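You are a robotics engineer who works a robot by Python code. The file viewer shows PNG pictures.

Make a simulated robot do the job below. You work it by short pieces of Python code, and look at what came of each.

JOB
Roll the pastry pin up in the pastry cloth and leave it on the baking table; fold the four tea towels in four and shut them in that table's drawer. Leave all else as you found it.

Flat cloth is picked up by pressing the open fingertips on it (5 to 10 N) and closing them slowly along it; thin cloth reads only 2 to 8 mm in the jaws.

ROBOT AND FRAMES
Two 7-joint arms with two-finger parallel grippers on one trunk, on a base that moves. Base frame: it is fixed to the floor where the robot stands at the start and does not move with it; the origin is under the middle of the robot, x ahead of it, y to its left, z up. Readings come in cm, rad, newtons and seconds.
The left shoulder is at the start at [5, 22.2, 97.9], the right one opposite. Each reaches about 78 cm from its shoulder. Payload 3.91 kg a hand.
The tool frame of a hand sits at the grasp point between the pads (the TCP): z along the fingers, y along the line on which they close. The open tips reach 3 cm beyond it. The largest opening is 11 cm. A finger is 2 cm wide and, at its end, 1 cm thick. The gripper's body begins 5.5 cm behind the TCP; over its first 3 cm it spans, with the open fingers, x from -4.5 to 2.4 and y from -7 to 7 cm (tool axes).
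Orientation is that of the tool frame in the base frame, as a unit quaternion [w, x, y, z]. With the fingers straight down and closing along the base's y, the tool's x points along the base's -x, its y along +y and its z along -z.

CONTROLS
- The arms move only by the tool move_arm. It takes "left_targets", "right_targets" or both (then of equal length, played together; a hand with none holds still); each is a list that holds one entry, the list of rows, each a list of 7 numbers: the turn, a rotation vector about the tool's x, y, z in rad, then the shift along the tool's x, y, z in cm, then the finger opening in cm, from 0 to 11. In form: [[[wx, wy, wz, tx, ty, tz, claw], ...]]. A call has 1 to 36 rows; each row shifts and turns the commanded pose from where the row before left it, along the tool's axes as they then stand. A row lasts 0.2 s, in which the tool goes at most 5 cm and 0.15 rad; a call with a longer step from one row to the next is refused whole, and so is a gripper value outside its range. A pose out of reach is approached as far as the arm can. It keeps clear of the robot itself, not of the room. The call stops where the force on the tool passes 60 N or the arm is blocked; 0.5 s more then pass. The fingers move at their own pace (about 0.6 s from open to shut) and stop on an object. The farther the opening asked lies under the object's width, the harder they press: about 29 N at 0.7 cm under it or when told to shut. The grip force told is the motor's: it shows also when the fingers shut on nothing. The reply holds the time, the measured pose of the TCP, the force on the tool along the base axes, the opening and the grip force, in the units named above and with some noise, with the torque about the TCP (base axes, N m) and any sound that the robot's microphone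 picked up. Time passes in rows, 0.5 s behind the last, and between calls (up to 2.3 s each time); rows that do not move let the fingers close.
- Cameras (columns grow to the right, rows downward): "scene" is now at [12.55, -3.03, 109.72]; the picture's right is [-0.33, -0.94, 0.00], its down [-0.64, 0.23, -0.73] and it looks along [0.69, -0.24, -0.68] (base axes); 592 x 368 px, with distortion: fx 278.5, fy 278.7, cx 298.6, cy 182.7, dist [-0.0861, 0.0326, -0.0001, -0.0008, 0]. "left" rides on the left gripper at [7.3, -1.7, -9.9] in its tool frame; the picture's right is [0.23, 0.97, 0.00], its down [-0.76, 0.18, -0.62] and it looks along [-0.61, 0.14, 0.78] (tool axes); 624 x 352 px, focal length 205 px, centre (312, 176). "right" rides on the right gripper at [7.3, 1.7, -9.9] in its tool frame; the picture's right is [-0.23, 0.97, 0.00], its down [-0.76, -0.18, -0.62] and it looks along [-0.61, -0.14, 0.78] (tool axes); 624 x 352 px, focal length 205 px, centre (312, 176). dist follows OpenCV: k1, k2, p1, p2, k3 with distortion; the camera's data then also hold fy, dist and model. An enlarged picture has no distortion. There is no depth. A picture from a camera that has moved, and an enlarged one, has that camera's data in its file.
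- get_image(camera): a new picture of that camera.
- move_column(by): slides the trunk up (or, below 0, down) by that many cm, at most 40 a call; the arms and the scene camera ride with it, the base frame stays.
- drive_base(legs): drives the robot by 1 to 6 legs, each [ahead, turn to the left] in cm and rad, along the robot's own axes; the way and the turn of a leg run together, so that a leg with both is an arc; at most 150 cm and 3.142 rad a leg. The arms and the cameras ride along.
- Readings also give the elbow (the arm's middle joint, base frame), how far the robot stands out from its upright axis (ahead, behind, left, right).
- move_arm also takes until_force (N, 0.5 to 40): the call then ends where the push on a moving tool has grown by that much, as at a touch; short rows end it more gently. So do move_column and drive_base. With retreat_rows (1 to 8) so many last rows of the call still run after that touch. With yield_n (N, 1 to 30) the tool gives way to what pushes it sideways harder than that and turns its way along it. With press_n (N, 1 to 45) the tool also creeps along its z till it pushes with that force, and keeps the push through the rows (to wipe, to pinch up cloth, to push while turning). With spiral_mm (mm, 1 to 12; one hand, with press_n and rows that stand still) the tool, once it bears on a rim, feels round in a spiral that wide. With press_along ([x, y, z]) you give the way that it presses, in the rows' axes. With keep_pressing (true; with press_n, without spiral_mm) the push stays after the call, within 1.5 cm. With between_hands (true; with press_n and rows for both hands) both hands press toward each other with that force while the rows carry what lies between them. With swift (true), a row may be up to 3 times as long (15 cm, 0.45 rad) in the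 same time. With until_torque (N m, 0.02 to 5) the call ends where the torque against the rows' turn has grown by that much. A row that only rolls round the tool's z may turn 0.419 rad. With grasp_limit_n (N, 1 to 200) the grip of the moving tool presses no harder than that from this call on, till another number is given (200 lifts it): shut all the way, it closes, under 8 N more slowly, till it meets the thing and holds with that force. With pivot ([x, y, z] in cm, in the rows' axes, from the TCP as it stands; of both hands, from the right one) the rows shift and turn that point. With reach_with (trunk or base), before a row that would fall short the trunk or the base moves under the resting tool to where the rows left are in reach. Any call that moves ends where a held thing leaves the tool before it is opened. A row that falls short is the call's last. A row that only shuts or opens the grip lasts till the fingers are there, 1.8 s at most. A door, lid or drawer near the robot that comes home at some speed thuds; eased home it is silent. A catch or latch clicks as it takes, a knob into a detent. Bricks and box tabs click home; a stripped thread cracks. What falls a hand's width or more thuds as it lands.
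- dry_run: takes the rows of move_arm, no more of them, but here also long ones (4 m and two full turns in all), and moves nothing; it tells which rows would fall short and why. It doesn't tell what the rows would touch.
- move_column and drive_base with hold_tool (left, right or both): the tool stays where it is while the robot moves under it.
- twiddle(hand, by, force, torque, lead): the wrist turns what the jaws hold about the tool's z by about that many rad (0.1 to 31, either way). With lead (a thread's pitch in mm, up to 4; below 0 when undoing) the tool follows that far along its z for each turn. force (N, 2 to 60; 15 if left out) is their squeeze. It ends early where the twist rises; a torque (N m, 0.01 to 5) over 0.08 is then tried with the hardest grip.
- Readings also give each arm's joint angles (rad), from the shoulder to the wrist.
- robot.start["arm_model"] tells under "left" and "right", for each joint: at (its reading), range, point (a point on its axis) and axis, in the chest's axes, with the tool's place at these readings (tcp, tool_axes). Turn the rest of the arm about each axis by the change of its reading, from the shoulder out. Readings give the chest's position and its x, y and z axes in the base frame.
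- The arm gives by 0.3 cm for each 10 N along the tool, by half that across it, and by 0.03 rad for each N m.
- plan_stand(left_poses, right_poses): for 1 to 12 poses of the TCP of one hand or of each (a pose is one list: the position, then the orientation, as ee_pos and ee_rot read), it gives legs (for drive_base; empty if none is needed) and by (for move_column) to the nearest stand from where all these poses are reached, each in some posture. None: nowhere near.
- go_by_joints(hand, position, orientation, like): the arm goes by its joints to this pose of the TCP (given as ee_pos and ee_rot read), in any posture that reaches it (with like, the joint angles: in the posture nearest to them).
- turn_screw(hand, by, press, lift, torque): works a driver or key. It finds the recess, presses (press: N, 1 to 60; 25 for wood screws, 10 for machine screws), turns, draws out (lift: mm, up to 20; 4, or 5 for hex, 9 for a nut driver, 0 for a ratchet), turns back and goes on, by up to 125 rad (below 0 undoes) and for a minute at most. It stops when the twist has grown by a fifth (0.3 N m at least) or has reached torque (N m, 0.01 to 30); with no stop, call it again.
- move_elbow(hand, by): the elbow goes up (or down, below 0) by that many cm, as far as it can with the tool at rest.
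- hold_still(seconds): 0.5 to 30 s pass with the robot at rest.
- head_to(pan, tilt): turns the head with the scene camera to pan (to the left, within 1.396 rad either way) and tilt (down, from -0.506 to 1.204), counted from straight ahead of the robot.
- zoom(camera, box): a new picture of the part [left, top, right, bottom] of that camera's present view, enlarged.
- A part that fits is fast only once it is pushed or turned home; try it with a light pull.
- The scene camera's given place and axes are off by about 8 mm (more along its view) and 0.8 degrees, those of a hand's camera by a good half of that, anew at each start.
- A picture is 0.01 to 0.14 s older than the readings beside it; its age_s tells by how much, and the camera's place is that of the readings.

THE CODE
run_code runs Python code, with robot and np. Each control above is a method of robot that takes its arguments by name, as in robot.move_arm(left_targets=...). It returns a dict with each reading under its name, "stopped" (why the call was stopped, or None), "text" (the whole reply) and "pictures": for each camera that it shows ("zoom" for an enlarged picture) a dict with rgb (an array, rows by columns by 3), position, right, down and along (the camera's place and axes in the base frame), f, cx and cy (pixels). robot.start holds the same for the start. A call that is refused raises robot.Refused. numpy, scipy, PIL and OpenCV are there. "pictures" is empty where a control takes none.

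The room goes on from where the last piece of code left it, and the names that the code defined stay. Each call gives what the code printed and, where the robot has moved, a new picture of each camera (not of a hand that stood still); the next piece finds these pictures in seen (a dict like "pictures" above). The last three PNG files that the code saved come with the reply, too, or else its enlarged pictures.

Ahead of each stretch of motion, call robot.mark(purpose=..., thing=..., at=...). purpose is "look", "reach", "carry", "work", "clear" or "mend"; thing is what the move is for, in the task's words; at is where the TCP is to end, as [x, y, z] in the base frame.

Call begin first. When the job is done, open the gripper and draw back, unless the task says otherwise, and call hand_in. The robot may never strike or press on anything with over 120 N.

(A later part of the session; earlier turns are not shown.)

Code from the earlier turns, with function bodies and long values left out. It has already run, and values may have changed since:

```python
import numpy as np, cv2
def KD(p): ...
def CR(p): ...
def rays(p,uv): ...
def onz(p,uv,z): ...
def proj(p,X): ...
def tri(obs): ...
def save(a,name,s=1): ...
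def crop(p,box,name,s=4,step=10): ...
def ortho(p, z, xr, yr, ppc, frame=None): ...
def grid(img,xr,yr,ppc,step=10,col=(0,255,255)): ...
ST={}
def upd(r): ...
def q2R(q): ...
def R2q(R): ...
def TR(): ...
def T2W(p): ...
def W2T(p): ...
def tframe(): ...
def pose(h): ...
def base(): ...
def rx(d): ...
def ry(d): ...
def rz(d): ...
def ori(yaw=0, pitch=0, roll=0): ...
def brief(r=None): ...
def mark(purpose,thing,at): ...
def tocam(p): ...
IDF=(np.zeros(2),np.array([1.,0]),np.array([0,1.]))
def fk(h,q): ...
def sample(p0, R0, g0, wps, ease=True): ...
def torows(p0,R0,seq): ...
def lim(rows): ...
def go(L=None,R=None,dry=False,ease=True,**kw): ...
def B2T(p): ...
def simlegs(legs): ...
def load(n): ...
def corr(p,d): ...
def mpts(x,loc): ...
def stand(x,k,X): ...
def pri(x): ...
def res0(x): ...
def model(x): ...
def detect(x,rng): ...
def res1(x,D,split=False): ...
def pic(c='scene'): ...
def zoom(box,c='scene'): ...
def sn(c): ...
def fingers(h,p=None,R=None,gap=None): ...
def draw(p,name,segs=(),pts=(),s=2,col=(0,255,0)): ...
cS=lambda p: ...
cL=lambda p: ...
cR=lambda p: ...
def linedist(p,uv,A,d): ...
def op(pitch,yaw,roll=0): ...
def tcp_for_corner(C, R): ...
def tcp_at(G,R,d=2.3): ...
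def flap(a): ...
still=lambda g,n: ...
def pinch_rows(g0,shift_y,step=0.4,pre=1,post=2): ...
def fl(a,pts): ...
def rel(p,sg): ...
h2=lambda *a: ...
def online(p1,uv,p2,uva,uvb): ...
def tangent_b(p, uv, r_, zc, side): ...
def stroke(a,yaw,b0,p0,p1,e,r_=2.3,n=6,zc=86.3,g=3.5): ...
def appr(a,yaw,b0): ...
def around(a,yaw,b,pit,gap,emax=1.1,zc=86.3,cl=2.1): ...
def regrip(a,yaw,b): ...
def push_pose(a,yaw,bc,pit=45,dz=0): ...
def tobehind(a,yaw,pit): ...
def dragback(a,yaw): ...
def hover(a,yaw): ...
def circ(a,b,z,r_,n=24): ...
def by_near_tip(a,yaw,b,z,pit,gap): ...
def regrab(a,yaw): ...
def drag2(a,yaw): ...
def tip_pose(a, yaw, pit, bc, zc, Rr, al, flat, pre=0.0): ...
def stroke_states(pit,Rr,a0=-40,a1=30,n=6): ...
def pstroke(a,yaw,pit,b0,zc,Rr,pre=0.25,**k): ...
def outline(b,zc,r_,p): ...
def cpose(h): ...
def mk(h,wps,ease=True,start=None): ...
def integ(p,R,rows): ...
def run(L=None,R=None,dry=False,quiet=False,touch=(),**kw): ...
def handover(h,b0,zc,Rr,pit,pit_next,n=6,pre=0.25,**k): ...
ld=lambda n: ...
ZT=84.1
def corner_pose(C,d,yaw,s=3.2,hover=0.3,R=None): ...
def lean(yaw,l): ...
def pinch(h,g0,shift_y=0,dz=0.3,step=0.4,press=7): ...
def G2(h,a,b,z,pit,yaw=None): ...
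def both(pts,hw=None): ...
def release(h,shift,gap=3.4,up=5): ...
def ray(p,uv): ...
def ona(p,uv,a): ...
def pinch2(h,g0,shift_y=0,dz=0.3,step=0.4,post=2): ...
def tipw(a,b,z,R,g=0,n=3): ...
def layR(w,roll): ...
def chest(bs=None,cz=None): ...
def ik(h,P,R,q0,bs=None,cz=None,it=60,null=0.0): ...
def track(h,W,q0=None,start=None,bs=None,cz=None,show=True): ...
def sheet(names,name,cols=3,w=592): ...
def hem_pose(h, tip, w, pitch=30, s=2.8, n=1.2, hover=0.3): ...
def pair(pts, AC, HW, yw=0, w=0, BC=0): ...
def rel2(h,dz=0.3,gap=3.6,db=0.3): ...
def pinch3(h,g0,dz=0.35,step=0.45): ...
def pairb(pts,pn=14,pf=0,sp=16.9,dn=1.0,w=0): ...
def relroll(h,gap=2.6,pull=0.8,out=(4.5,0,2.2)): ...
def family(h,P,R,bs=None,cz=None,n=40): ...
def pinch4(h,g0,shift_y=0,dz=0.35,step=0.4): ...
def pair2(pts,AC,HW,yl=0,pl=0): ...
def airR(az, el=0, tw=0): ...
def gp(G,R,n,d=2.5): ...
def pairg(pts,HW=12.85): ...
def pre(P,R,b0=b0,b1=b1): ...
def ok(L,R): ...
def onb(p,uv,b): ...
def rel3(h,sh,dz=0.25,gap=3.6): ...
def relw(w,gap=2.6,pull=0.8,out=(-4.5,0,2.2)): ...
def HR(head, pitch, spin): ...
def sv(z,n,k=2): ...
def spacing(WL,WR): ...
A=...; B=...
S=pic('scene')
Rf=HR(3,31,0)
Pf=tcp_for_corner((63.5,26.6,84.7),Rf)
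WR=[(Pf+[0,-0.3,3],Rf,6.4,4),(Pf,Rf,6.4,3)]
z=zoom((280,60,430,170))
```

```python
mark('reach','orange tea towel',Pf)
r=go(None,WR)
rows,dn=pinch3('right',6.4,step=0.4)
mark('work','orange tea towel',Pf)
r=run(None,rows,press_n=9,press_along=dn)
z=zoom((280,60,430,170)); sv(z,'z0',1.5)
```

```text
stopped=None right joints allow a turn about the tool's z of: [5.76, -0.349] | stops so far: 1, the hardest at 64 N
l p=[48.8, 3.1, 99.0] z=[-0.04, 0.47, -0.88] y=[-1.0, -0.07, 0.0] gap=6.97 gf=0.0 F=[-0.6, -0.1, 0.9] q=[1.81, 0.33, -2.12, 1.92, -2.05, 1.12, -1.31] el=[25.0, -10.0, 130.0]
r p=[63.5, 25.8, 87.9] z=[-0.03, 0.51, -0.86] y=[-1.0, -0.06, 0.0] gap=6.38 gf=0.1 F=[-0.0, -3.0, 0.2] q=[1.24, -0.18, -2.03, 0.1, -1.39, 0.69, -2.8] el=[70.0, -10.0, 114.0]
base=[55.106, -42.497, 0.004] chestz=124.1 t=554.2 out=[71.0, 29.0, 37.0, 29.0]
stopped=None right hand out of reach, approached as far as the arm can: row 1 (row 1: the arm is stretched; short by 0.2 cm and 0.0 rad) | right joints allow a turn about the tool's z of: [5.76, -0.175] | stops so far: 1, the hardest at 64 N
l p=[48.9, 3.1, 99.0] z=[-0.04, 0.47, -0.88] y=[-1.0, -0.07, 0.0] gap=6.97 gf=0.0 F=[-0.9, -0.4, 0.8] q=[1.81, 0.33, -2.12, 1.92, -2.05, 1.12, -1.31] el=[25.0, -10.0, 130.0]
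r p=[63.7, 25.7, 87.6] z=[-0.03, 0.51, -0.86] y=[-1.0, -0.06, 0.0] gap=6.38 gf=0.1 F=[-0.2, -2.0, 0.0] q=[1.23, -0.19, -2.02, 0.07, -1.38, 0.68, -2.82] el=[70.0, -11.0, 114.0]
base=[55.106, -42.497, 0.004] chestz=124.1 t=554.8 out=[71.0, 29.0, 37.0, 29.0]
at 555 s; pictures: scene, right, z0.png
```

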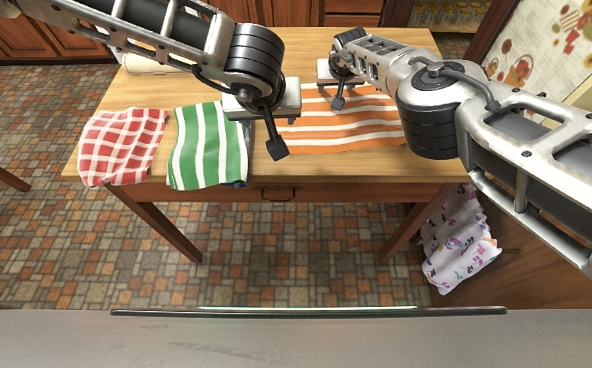

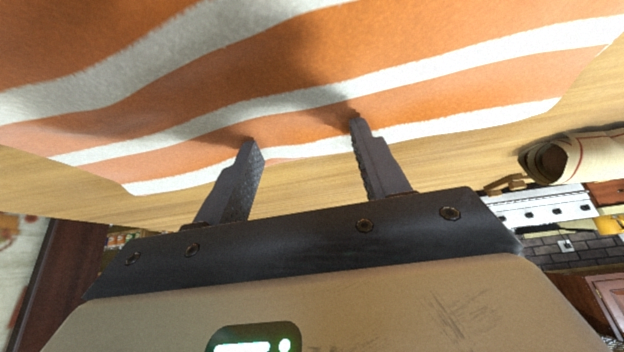

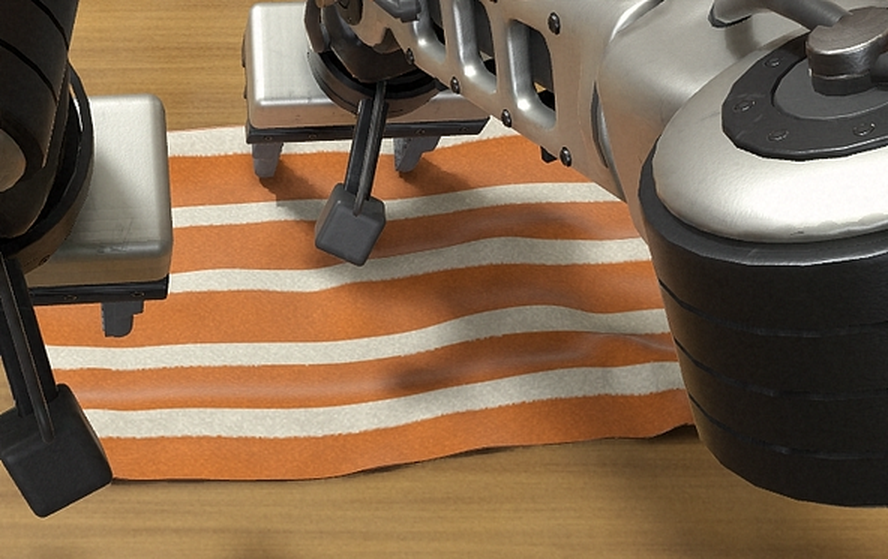

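```python
for pit in (35,37,39):
    Rf=HR(3,pit,0); Pf=tcp_for_corner((63.5,26.4,84.5),Rf)
    WR=[(Pf,Rf,6.4,2),(Pf+[0,0,-1.2],Rf,6.4,2)]
    print(pit,np.round(Pf,1),lim(mk('right',WR)),ok(None,WR)); track('right',WR)
```

```text
35 [63.5 25.5 87.5] (4, 0.65, 0.04) every row is in reach
2 [ 1.22 -0.17 -2.54  0.06 -0.75  0.59 -2.97] 1.4 0.08 [ 71. -10. 113.]
4 [ 1.2  -0.17 -2.54  0.06 -0.75  0.57 -2.97] 1.2 0.08 [ 71. -11. 112.]
37 [63.6 25.4 87.5] (4, 0.64, 0.059) every row is in reach
2 [ 1.21 -0.17 -2.54  0.06 -0.75  0.55 -2.97] 1.8 0.08 [ 71. -11. 112.]
4 [ 1.19 -0.17 -2.54  0.06 -0.76  0.53 -2.97] 1.5 0.08 [ 71. -11. 112.]
39 [63.6 25.3 87.5] (4, 0.63, 0.079) every row is in reach
2 [ 1.2  -0.17 -2.54  0.06 -0.76  0.51 -2.97] 2.2 0.09 [ 71. -11. 112.]
4 [ 1.18 -0.17 -2.54  0.06 -0.76  0.48 -2.97] 1.8 0.09 [ 71. -11. 112.]
at 555 s; pictures: scene
```

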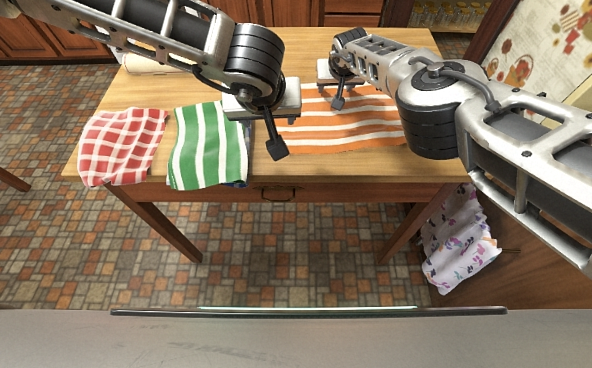

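```python
Rf=HR(4,38,0); Pf=tcp_for_corner((63.5,26.2,84.55),Rf)
WR=[(Pf,Rf,6.4,2)]
mark('reach','orange tea towel',Pf)
r=go(None,WR)
if 'out of reach' not in r['text'] and ST['right_joint angles'][3]>0.2:
    rows,dn=pinch3('right',6.4,step=0.4)
    mark('work','orange tea towel',Pf)
    r=run(None,rows,press_n=9,press_along=dn)
z=zoom((280,60,430,170)); sv(z,'z0',1.5)
```

```text
stopped=None right joints allow a turn about the tool's z of: [5.411, -0.873] | stops so far: 1, the hardest at 64 N
l p=[48.9, 3.1, 99.0] z=[-0.04, 0.47, -0.88] y=[-1.0, -0.07, 0.0] gap=6.97 gf=0.0 F=[-0.9, -1.1, 0.6] q=[1.81, 0.33, -2.12, 1.92, -2.04, 1.12, -1.31] el=[25.0, -9.0, 130.0]
r p=[63.5, 25.2, 87.6] z=[-0.04, 0.61, -0.79] y=[-1.0, -0.07, -0.0] gap=6.42 gf=0.1 F=[3.2, -1.0, 0.0] q=[1.38, 0.0, -2.29, 0.62, -1.7, 0.49, -2.17] el=[76.0, -9.0, 117.0]
base=[55.106, -42.497, 0.004] chestz=124.1 t=555.7 out=[71.0, 29.0, 37.0, 29.0]
stopped=None right joints allow a turn about the tool's z of: [5.236, -0.698] | stops so far: 1, the hardest at 64 N
l p=[48.9, 3.0, 99.1] z=[-0.04, 0.47, -0.88] y=[-1.0, -0.07, 0.0] gap=6.97 gf=0.1 F=[-1.0, -0.8, 0.4] q=[1.81, 0.33, -2.12, 1.92, -2.04, 1.12, -1.31] el=[25.0, -9.0, 130.0]
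r p=[63.4, 25.4, 87.2] z=[-0.04, 0.62, -0.78] y=[-1.0, -0.07, -0.0] gap=1.21 gf=28.0 F=[0.1, -1.7, 8.5] q=[1.36, -0.01, -2.29, 0.59, -1.7, 0.48, -2.18] el=[75.0, -9.0, 116.0]
base=[55.106, -42.497, 0.004] chestz=124.1 t=561.3 out=[71.0, 29.0, 37.0, 29.0]
at 561 s; pictures: scene, right, z0.png
```

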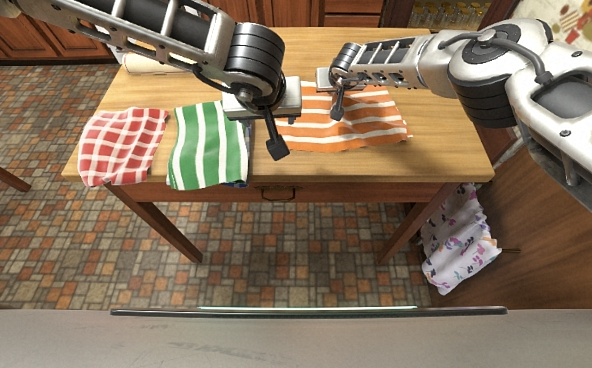

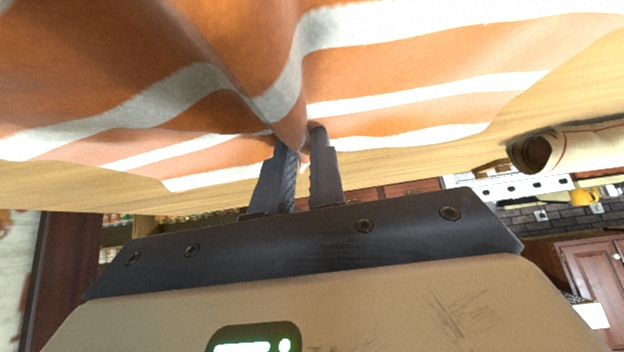

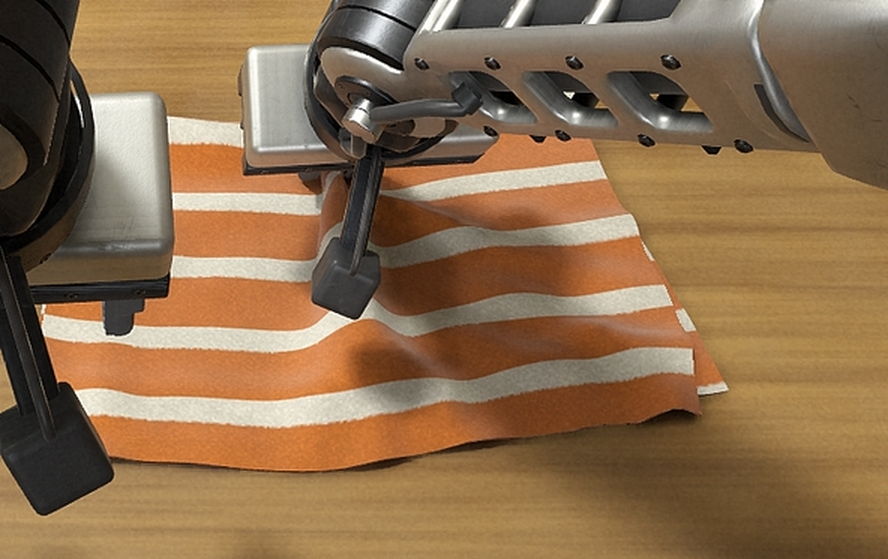

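```python
p,R=pose('right'); tip=p+R[:,2]*3; print(tip)
R2=HR(4,27,0); w=tipw(tip[0],tip[1]-1.2,tip[2]+6.5,R2,0,5)
WR=[w]
print(lim(mk('right',WR)),ok(None,WR)); track('right',WR)
Rn=HR(4,30,0); Pn=tcp_for_corner((64.2,12.0,84.6),Rn); print(Pn)
```

```text
[63.29752896 27.21813018 84.82061745]
(5, 1.73, 0.051) every row is in reach
5 [ 1.52  0.05 -2.14  0.69 -1.46  0.78 -2.46] 0.0 0.0 [ 77.  -7. 121.]
[64.24422383 11.36756973 87.69807621]
at 561 s; pictures: scene
```

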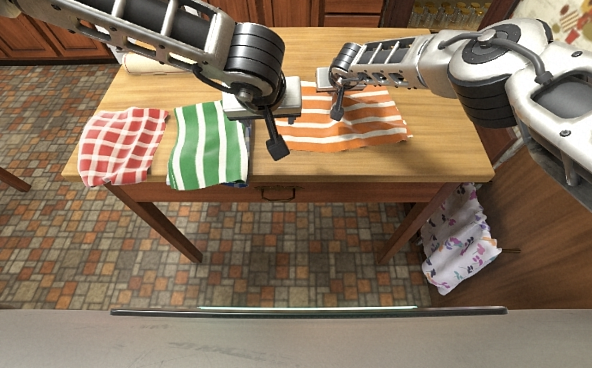

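```python
mark('work','orange tea towel',w[0])
r=go(None,WR,grasp_limit_n=200)
S=pic('scene'); z=zoom((260,60,430,180)); sv(z,'z0',1.5)
save(grid(ortho(z,ZT,(44,86),(-2,36),20,IDF),(44,86),(-2,36),20,2),'o1.png')
```

```text
stopped=None right joints allow a turn about the tool's z of: [5.411, -0.524] | stops so far: 1, the hardest at 64 N
l p=[48.9, 3.1, 99.1] z=[-0.04, 0.47, -0.88] y=[-1.0, -0.07, 0.0] gap=6.97 gf=0.0 F=[-1.5, -0.6, 0.2] q=[1.81, 0.33, -2.12, 1.92, -2.04, 1.12, -1.32] el=[25.0, -9.0, 130.0]
r p=[63.4, 24.6, 93.5] z=[-0.03, 0.44, -0.9] y=[-1.0, -0.07, -0.0] gap=1.19 gf=27.5 F=[1.5, -1.4, -0.3] q=[1.47, 0.04, -2.05, 0.63, -1.51, 0.82, -2.5] el=[77.0, -8.0, 120.0]
base=[55.106, -42.497, 0.004] chestz=124.1 t=562.8 out=[69.0, 29.0, 37.0, 29.0]
at 563 s; pictures: scene, right, z0.png, o1.png
```

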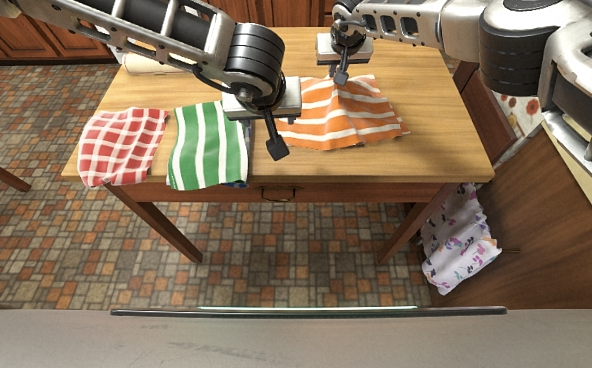

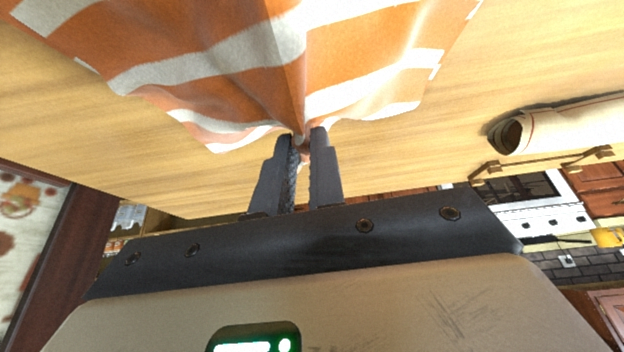

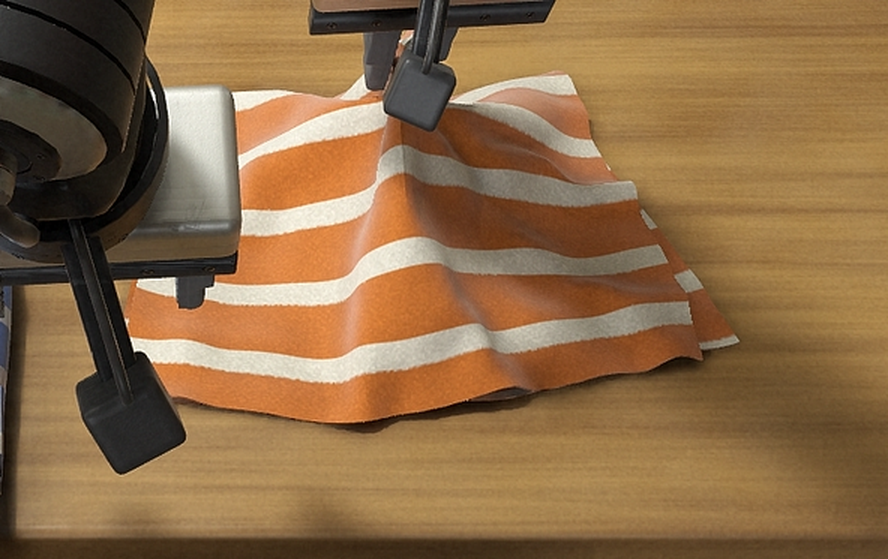

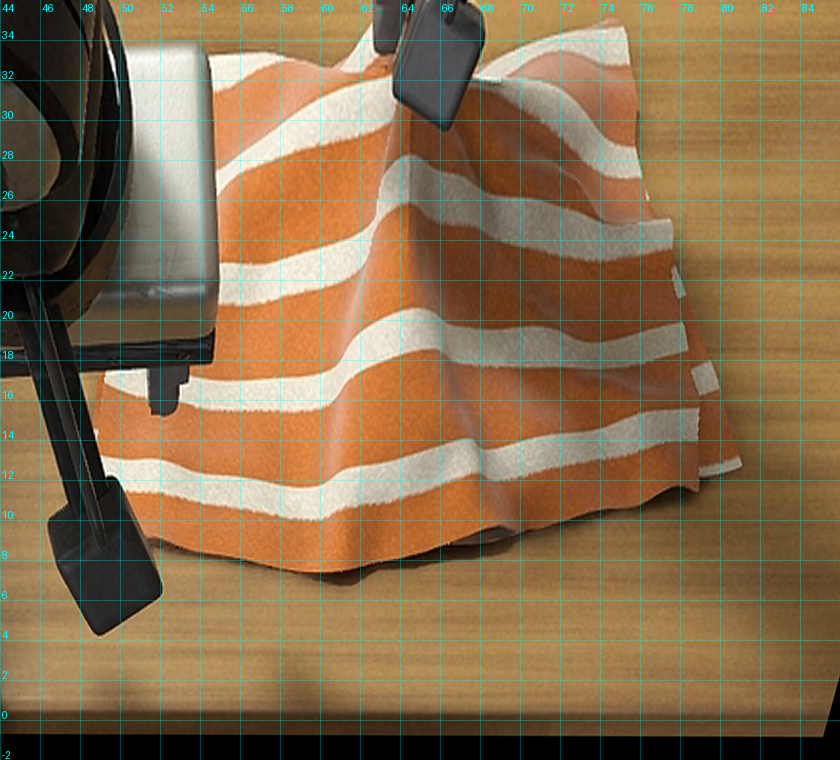

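```python
Lp=pic('left'); sv(Lp,'l0',2)
Rp=pic('right'); sv(Rp,'r0',2)
Rn=HR(4,30,0); Pn=tcp_for_corner((64.2,12.2,84.7),Rn); print(Pn)
WL=[(np.array([58,4.5,94.5]),HR(4,29,0),7,4),(Pn+[-0.3,-2.0,2.5],Rn,7,4),(Pn,Rn,7,3)]
print(lim(mk('left',WL)),ok(WL,None)); track('left',WL)
```

```text
[64.24422383 11.56756973 87.79807621]
(11, 3.0, 0.006) every row is in reach
4 [ 1.65  0.02 -2.1   1.6  -2.06  1.13 -1.27] 0.0 0.0 [ 34.  -8. 125.]
8 [ 1.47 -0.21 -2.11  1.1  -2.01  1.04 -1.48] 0.0 0.0 [ 41.  -9. 120.]
11 [ 1.38 -0.27 -2.12  0.89 -2.    0.97 -1.59] 0.0 0.0 [ 42. -10. 118.]
at 563 s; pictures: scene, l0.png, r0.png
```

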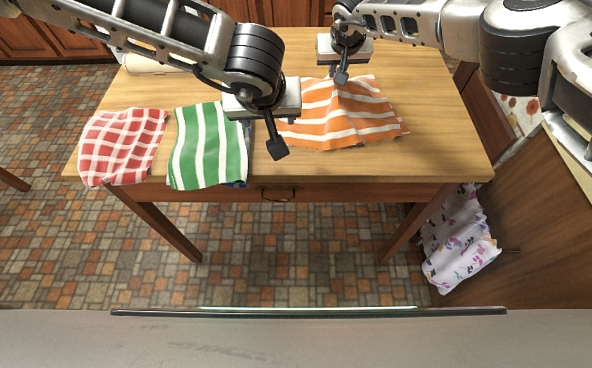

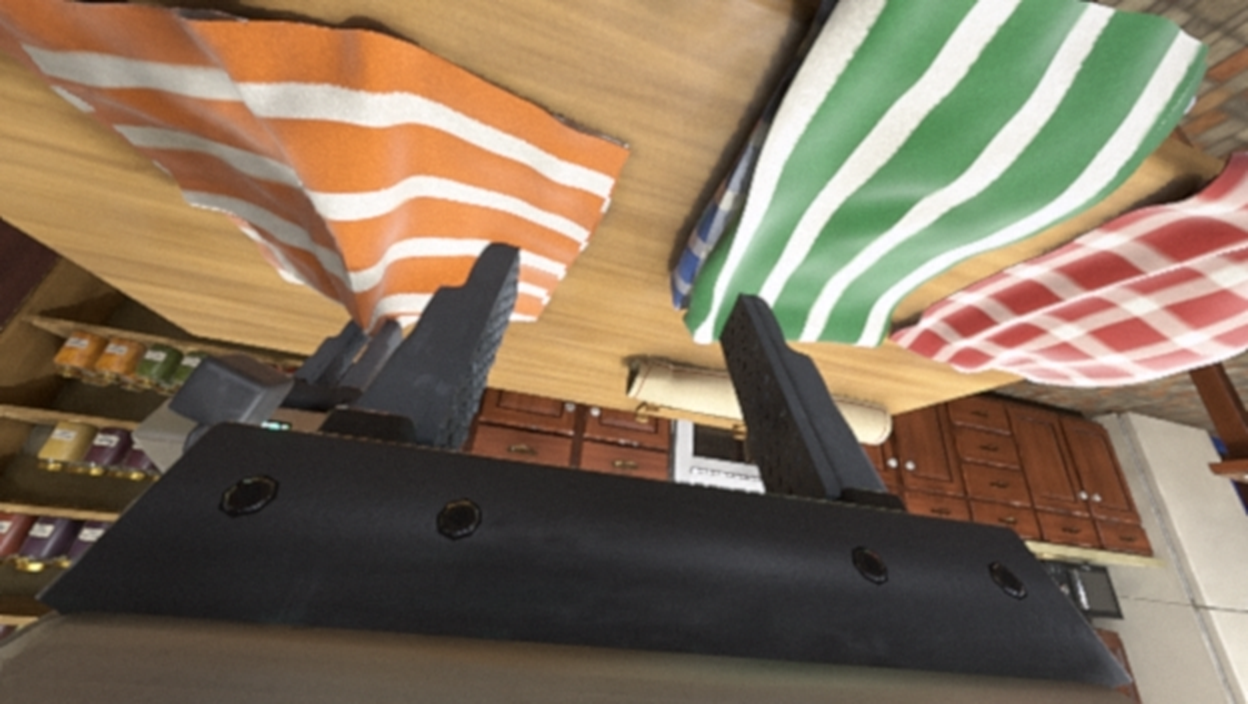

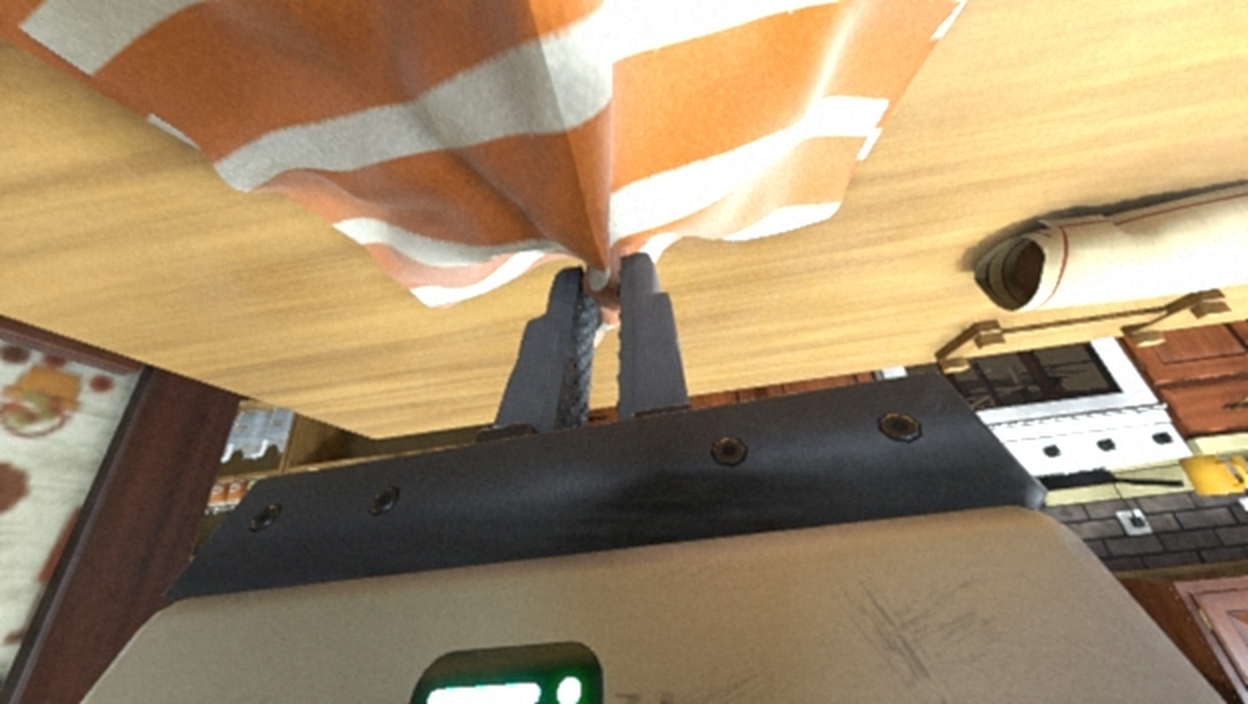

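```python
Rn=HR(4,38,0); Pn=tcp_for_corner((64.2,12.3,84.7),Rn); print(Pn)
WL=[(np.array([57,3.8,94.5]),HR(4,34,0),7,4),(Pn+[-0.4,-2.0,3.0],Rn,7,4),(Pn,Rn,7,3)]
t=ok(WL+[(Pn-[0,0,1.2],Rn,7,1)],None); print(lim(mk('left',WL)),t)
if t.startswith('every row'):
    mark('reach','orange tea towel',Pn)
    r=go(WL,None)
z=zoom((260,60,430,180)); sv(z,'z0',1.5)
```

```text
[64.27387027 11.24360593 87.67969374]
(11, 2.84, 0.031) every row is in reach
stopped=None left joints allow a turn about the tool's z of: [1.745, -4.712] | stops so far: 1, the hardest at 64 N
l p=[64.3, 11.3, 87.6] z=[-0.04, 0.61, -0.79] y=[-1.0, -0.07, -0.0] gap=6.97 gf=0.0 F=[-2.1, -1.2, 2.5] q=[1.37, -0.25, -2.12, 0.98, -2.22, 1.02, -1.41] el=[42.0, -10.0, 117.0]
r p=[63.4, 24.6, 93.5] z=[-0.03, 0.44, -0.9] y=[-1.0, -0.07, -0.0] gap=1.19 gf=27.5 F=[0.5, -1.2, 0.4] q=[1.49, 0.05, -2.06, 0.65, -1.52, 0.82, -2.49] el=[77.0, -8.0, 120.0]
base=[55.106, -42.497, 0.004] chestz=123.3 t=565.5 out=[69.0, 29.0, 29.0, 29.0]
at 566 s; pictures: scene, left, z0.png
```

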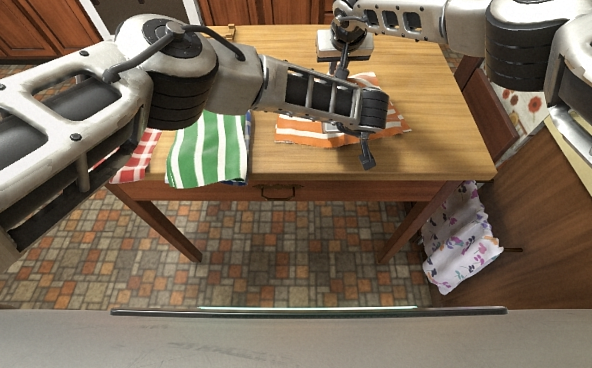

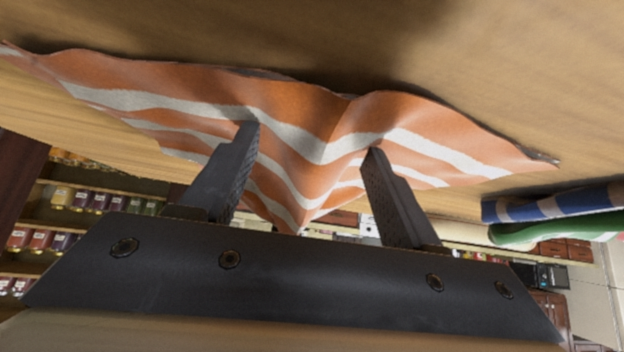

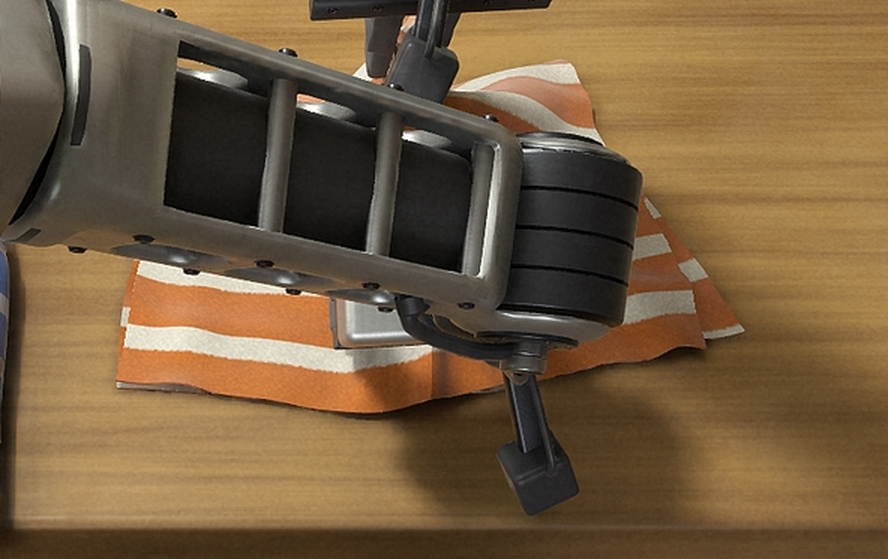

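```python
rows,dn=pinch3('left',7.0,step=0.45)
mark('work','orange tea towel',Pn)
r=run(rows,None,press_n=9,press_along=dn)
z=zoom((180,0,460,200),'left'); sv(z,'l0',1.5)
```

```text
stopped=None left joints allow a turn about the tool's z of: [1.745, -4.712] | stops so far: 1, the hardest at 64 N
l p=[64.2, 11.4, 87.2] z=[-0.05, 0.62, -0.78] y=[-1.0, -0.07, 0.0] gap=0.79 gf=8.3 F=[-1.4, -1.1, 8.9] q=[1.36, -0.26, -2.13, 0.96, -2.24, 1.02, -1.4] el=[42.0, -10.0, 116.0]
r p=[63.3, 24.5, 93.5] z=[-0.03, 0.44, -0.9] y=[-1.0, -0.07, -0.0] gap=1.19 gf=27.1 F=[0.5, -1.1, 0.4] q=[1.49, 0.05, -2.06, 0.65, -1.52, 0.82, -2.49] el=[77.0, -8.0, 120.0]
base=[55.106, -42.497, 0.004] chestz=123.3 t=574.4 out=[69.0, 29.0, 29.0, 29.0]
at 574 s; pictures: scene, left, l0.png
```

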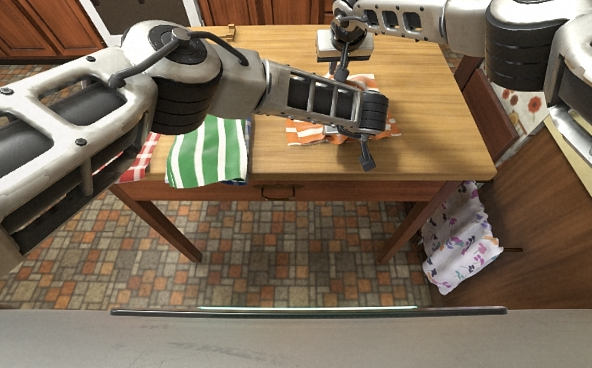

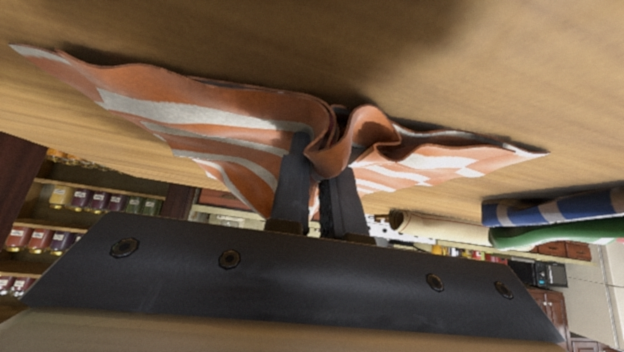

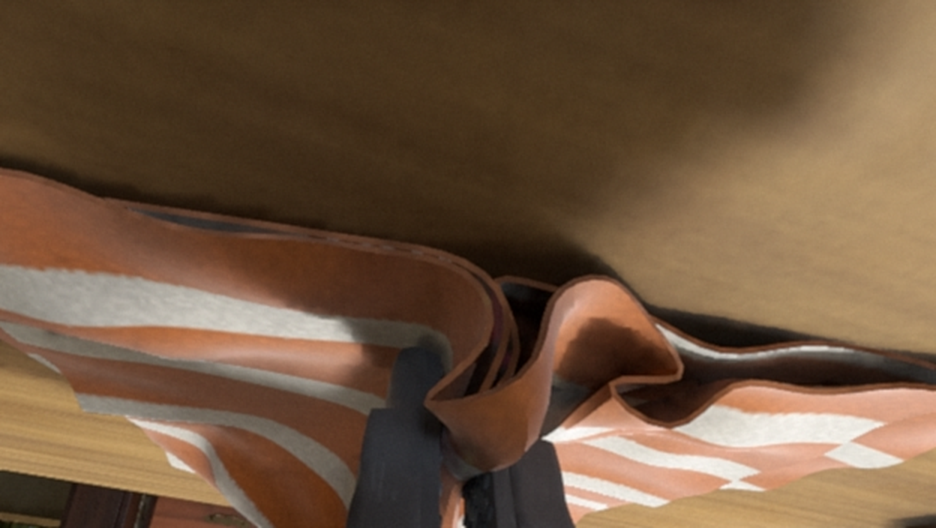

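```python
z=zoom((250,70,360,150),'left'); sv(z,'l0',2)
z=zoom((360,90,560,200),'left'); sv(z,'l1',2)
z=zoom((0,20,200,130),'left'); sv(z,'l2',2)
import os; print(sorted(os.listdir('.'))[:100])
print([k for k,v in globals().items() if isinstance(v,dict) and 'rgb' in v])
```

```text
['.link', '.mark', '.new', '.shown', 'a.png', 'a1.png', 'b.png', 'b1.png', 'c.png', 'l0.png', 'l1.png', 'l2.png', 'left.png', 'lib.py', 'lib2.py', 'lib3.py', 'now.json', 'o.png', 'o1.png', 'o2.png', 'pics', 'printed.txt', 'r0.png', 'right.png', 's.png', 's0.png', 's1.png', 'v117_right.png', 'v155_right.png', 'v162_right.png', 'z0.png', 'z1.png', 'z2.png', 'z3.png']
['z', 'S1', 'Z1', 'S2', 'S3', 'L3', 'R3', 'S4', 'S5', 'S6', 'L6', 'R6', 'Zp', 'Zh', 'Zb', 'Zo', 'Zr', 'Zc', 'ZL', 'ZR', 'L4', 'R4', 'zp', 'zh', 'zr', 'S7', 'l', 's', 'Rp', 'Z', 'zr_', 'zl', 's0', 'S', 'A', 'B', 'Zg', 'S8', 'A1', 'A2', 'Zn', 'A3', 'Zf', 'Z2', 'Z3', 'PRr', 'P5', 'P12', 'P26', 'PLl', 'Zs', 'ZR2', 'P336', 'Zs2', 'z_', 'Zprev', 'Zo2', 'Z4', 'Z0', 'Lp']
at 574 s; pictures: l0.png, l1.png, l2.png
```

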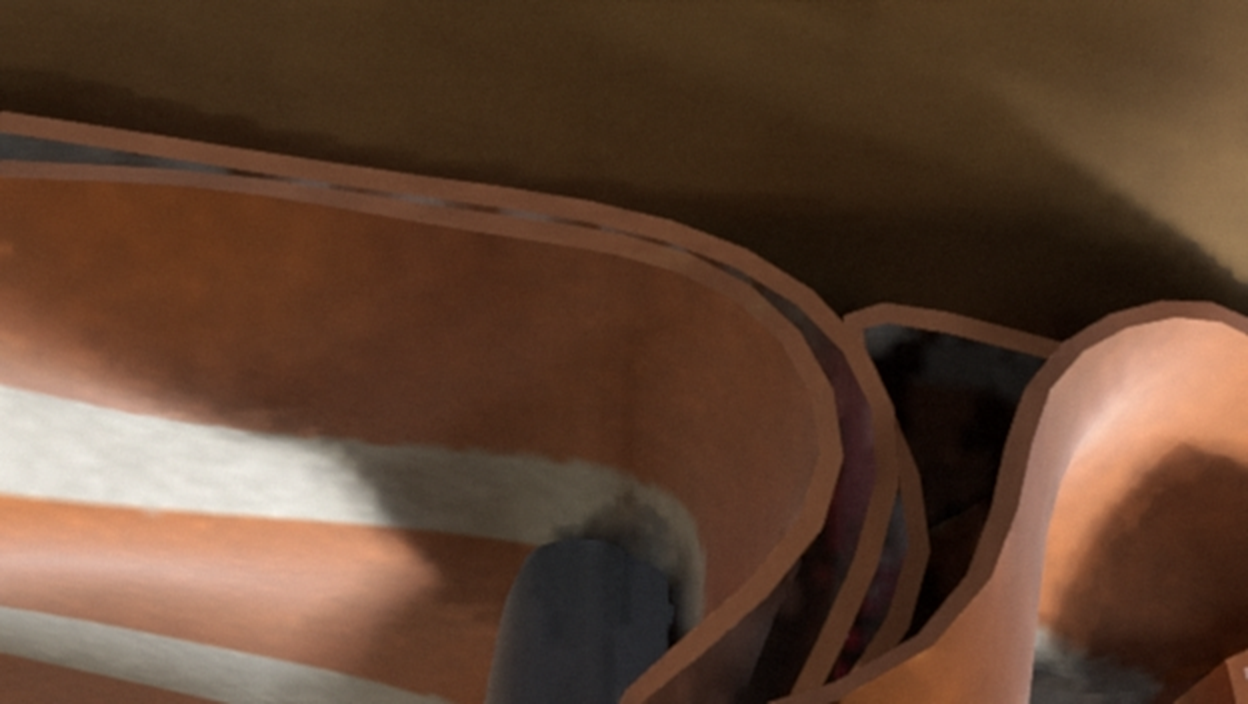

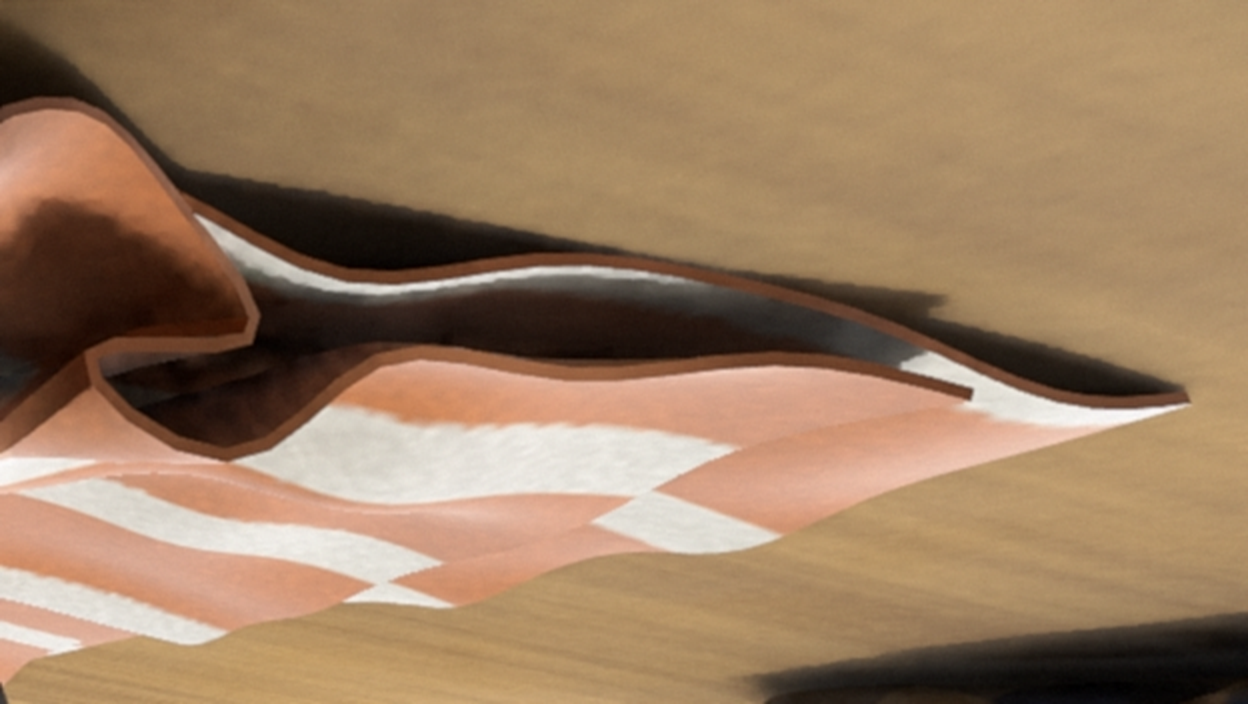

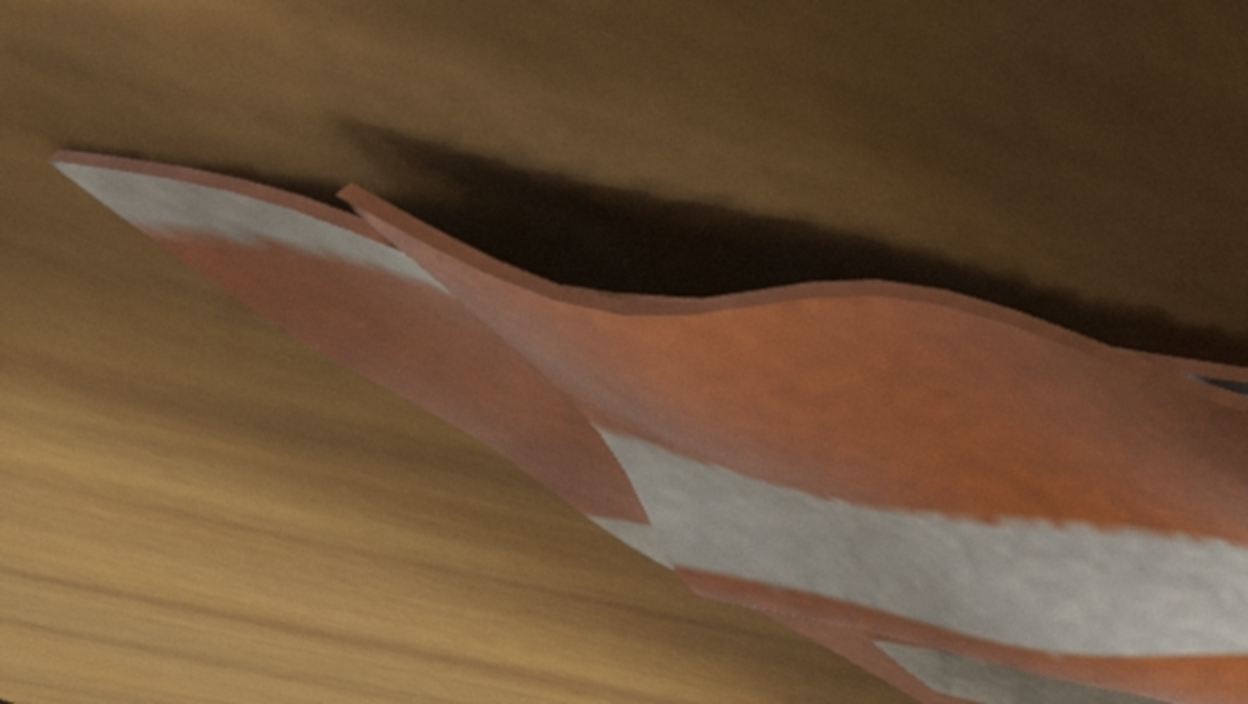

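```python
sp=14.4
F1,N1=pairb([(64,10,95.5,-3,6)],pn=30,pf=17,sp=sp,dn=0.3,w=3)
F2,N2=pairb([(67,6.5,103,-16,4)],pn=21,pf=6,sp=sp,dn=0.3,w=1)
F3,N3=pairb([(74,5.5,104.5,-33,4),(83,5.5,102,-46,5)],pn=16,pf=0,sp=sp,dn=0.3)
F4,N4=pairb([(82,5.5,98.6,-46,3),(77.2,5.5,95.3,-45,3),(71,5,90.8,-44,4),(66,3.5,87.3,-42,4),(63,1.5,86,-41,4)],pn=16,pf=0,sp=sp,dn=0.3)
FA,NA=F1+F2+F3,N1+N2+N3
print(lim(mk('left',NA)),lim(mk('right',FA))); print(spacing(NA,FA)); print(ok(NA,FA))
FB=[(p,R,g,max(2,n-1)) for p,R,g,n in FA+F4]; NB=[(p,R,g,max(2,n-1)) for p,R,g,n in NA+N4]
print(ok(NB,FB))
track('left',NA+N4); track('right',FA+F4)
```

```text
(19, 2.57, 0.084) (19, 2.6, 0.086)
[13.9 13.8 13.7 13.8 14.  14.3 14.4 14.4 14.3 14.3 14.3 14.3 14.3 14.3
 14.3 14.3 14.3 14.3 14.3]
left hand would fall short: row 12 (row 12: the arm would meet the other arm; short by 0.9 cm and 0.052 rad; the last pose is in reach with the trunk moved by -20.0 cm; with reach_with the robot looks for a place from which the rows are in reach)
right hand would fall short: row 11, 12, 13 (row 11: the arm would meet the other arm; short by 0.6 cm and 0.035 rad; another posture of the arm reaches the last pose; with reach_with the robot looks for a place from which the rows are in reach)
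left hand would fall short: row 10 (row 10: the arm would meet the other arm; short by 1.3 cm and 0.07 rad; another posture of the arm reaches the last pose; with reach_with the robot looks for a place from which the rows are in reach)
right hand would fall short: row 9, 10, 11, 17, 18, 19, 20, 21, 22, 23 (row 9: the arm would meet the other arm; short by 1.1 cm and 0.07 rad; no clear posture reaches the last pose from here; it does with the base 10.0 cm ahead and 0.0 to the left and the trunk moved by -30.0; with reach_with the robot looks for a place from which the rows are in reach)
6 [ 1.61 -0.09 -1.94  1.33 -2.    1.16 -1.48] 0.0 0.0 [ 37.  -8. 124.]
10 [ 1.68  0.04 -1.73  1.47 -1.8   1.13 -1.55] 0.0 0.0 [ 34.  -8. 126.]
14 [ 1.58  0.   -1.63  1.4  -1.78  0.92 -1.59] 0.0 0.0 [ 35.  -8. 123.]
19 [ 1.43 -0.2  -1.62  1.14 -1.87  0.66 -1.58] 0.0 0.0 [ 40.  -9. 119.]
22 [ 1.37 -0.17 -1.66  1.15 -1.92  0.61 -1.58] 0.0 0.0 [ 40.  -9. 117.]
25 [ 1.33 -0.02 -1.71  1.3  -1.99  0.57 -1.54] 0.0 0.0 [ 35.  -9. 116.]
29 [ 1.27  0.16 -1.76  1.43 -2.08  0.51 -1.53] 0.0 0.0 [ 30.  -9. 114.]
33 [ 1.21  0.29 -1.8   1.54 -2.19  0.49 -1.5 ] 0.0 0.0 [ 26. -10. 113.]
37 [ 1.17  0.39 -1.8   1.65 -2.3   0.51 -1.46] 0.0 0.0 [ 23. -12. 112.]
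6 [ 1.56 -0.01 -2.    0.55 -1.4   1.11 -2.61] 0.0 0.0 [ 75.  -7. 122.]
10 [ 1.68 -0.1  -2.05  0.42 -1.38  1.51 -2.67] 0.0 0.0 [ 72.  -8. 126.]
14 [ 1.6  -0.21 -2.18  0.13 -1.5   1.7  -2.85] 0.4 0.0 [ 69.  -8. 123.]
19 [ 1.49 -0.15 -2.36  0.06 -1.58  1.63 -2.91] 0.3 0.01 [ 71.  -8. 119.]
22 [ 1.47 -0.13 -2.37  0.17 -1.58  1.6  -2.81] 0.2 0.0 [ 72.  -8. 119.]
25 [ 1.4  -0.22 -2.36  0.11 -1.56  1.61 -2.75] 1.8 0.01 [ 69.  -9. 117.]
29 [ 1.34 -0.32 -2.39  0.11 -1.5   1.62 -2.64] 4.1 0.03 [ 67. -10. 116.]
33 [ 1.29 -0.37 -2.46  0.11 -1.39  1.62 -2.55] 5.5 0.06 [ 65. -11. 114.]
37 [ 1.27 -0.37 -2.45  0.11 -1.39  1.63 -2.49] 6.6 0.1 [ 65. -12. 114.]
at 574 s; pictures: scene
```

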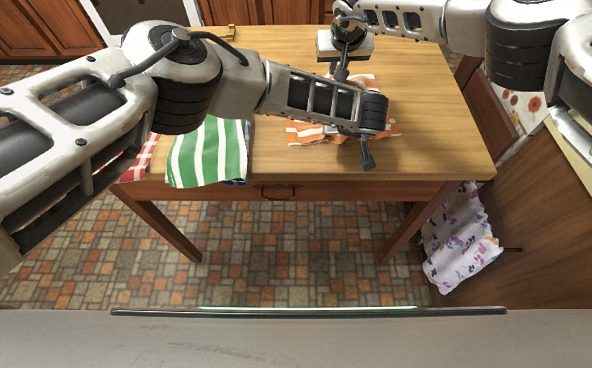

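```python
def lay_o(pn,pf,a1,rl=1.0,bb=5.5,sp=14.4,w=0):
    F1,N1=pairb([(64,9.5,95.5,-3,5)],pn=max(pn,32),pf=max(pf,20),sp=sp,dn=0.3,w=3)
    F2,N2=pairb([(a1+4,bb+1,102,-16*rl,3),(a1+11,bb,103.5,-33*rl,3),(a1+20,bb,101.5,-44*rl,3)],pn=pn,pf=pf,sp=sp,dn=0.3,w=w)
    F4,N4=pairb([(a1+19,bb,98.6,-46*rl,2),(a1+14.2,bb,95.3,-45*rl,2),(a1+8,bb-0.5,90.8,-44*rl,3),(a1+3,3.5,87.3,-42*rl,3),(a1,1.5,86,-41*rl,3)],pn=pn,pf=pf,sp=sp,dn=0.3,w=w)
    return F1+F2+F4,N1+N2+N4
import re
for pn,pf,a1,rl in [(30,17,63,1),(30,17,67,1),(34,22,63,1),(34,22,67,1),(30,17,60,0.85),(30,17,64,0.85)]:
    F,N=lay_o(pn,pf,a1,rl)
    print(pn,pf,a1,rl,[l[:150] for l in ok(N,F).split('\n')], round(track('right',F,show=False)[1],1), round(track('left',N,show=False)[1],1))
```

```text
30 17 63 1 ['right hand would fall short: row 27 (row 27: joint 2, 3 at its end (1 is at the shoulder); short by 0.9 cm and 0.0 rad; the last pose is in reach with'] 0.0 0.0
30 17 67 1 ['every row is in reach'] 0.0 5.6
34 22 63 1 ['left hand would fall short: row 22, 23, 24, 25, 26, 27 (row 22: joint 5 at its end (1 is at the shoulder); short by 1.6 cm and 0.0 rad; another postur'] 0.0 27.3
34 22 67 1 ['left hand would fall short: row 23, 24, 25, 26, 27 (row 23: joint 5 at its end (1 is at the shoulder); short by 1.8 cm and 0.017 rad; another posture '] 0.0 24.0
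30 17 60 0.85 ['right hand would fall short: row 25 (row 25: joint 2 at its end (1 is at the shoulder); short by 1.6 cm and 0.0 rad; the last pose is in reach with th'] 0.2 0.0
30 17 64 0.85 ['every row is in reach'] 0.0 0.0
at 574 s; pictures: scene
```

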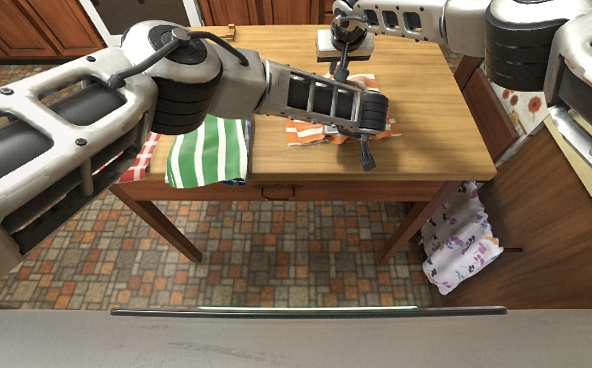

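```python
F,N=lay_o(28,16,67.5,0.97)
FF=F+relw(F[-1]); NN=N+relw(N[-1])
print(lim(mk('left',NN)),lim(mk('right',FF)))
print(ok(NN,FF)); track('right',FF); print(); track('left',NN); print(spacing(NN,FF))
```

```text
(33, 3.93, 0.103) (33, 4.26, 0.103)
every row is in reach
5 [ 1.61  0.07 -2.04  0.75 -1.46  1.03 -2.47] 0.0 0.0 [ 77.  -7. 123.]
8 [ 1.81  0.21 -2.13  1.   -1.49  1.26 -2.4 ] 0.0 0.0 [ 82.  -8. 129.]
11 [ 1.88  0.23 -2.27  1.1  -1.61  1.36 -2.38] 0.0 0.0 [ 82.  -9. 131.]
14 [ 1.85  0.31 -2.41  1.13 -1.75  1.31 -2.4 ] 0.0 0.0 [ 85.  -9. 130.]
16 [ 1.78  0.26 -2.42  1.08 -1.77  1.31 -2.35] 0.0 0.0 [ 83.  -8. 128.]
18 [ 1.68  0.14 -2.4   0.98 -1.76  1.32 -2.31] 0.0 0.0 [ 80.  -8. 125.]
21 [ 1.53 -0.03 -2.38  0.78 -1.74  1.34 -2.28] 0.0 0.0 [ 75.  -8. 121.]
24 [ 1.43 -0.15 -2.37  0.64 -1.73  1.34 -2.26] 0.0 0.0 [ 71.  -9. 118.]
27 [ 1.41 -0.2  -2.36  0.68 -1.73  1.36 -2.18] 0.0 0.0 [ 70.  -9. 117.]
28 [ 1.39 -0.22 -2.36  0.63 -1.73  1.37 -2.2 ] 0.0 0.0 [ 69.  -9. 117.]
30 [ 1.43 -0.18 -2.36  0.71 -1.73  1.37 -2.17] 0.0 0.0 [ 70.  -9. 118.]
33 [ 1.41 -0.32 -2.33  0.53 -1.7   1.44 -2.25] 0.0 0.0 [ 67. -10. 117.]

5 [ 1.62 -0.09 -1.95  1.37 -2.05  1.17 -1.42] 0.0 0.0 [ 37.  -8. 124.]
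8 [ 1.67 -0.12 -1.78  1.39 -1.95  1.12 -1.42] 0.0 0.0 [ 38.  -8. 126.]
11 [ 1.6  -0.18 -1.72  1.34 -2.09  0.93 -1.25] 0.0 0.0 [ 40.  -8. 124.]
14 [ 1.24 -0.37 -1.43  1.   -2.44  0.89 -1.39] 3.3 0.07 [ 45. -12. 115.]
16 [ 1.11 -0.37 -1.39  1.03 -2.56  0.83 -1.44] 0.0 0.0 [ 45. -13. 112.]
18 [ 1.05 -0.2  -1.43  1.22 -2.6   0.84 -1.41] 0.0 0.0 [ 41. -12. 109.]
21 [ 0.96  0.   -1.47  1.39 -2.67  0.8  -1.39] 0.0 0.0 [ 35. -13. 106.]
24 [ 0.9   0.15 -1.5   1.53 -2.73  0.79 -1.37] 0.0 0.0 [ 30. -14. 105.]
27 [ 0.85  0.25 -1.51  1.64 -2.79  0.82 -1.34] 0.0 0.0 [ 27. -15. 104.]
28 [ 0.85  0.28 -1.51  1.66 -2.79  0.81 -1.34] 0.0 0.0 [ 27. -15. 104.]
30 [ 0.86  0.25 -1.51  1.66 -2.78  0.83 -1.34] 0.0 0.0 [ 27. -15. 104.]
33 [ 0.9   0.41 -1.49  1.82 -2.72  0.84 -1.36] 0.0 0.0 [ 23. -15. 106.]
[13.9 13.8 13.8 14.  14.2 14.4 14.3 14.3 14.3 14.3 14.3 14.3 14.3 14.3
 14.3 14.3 14.3 14.3 14.3 14.3 14.3 14.3 14.3 14.3 14.3 14.3 14.3 14.3
 14.3 14.3 14.3 14.3 14.3]
at 574 s; pictures: scene
```

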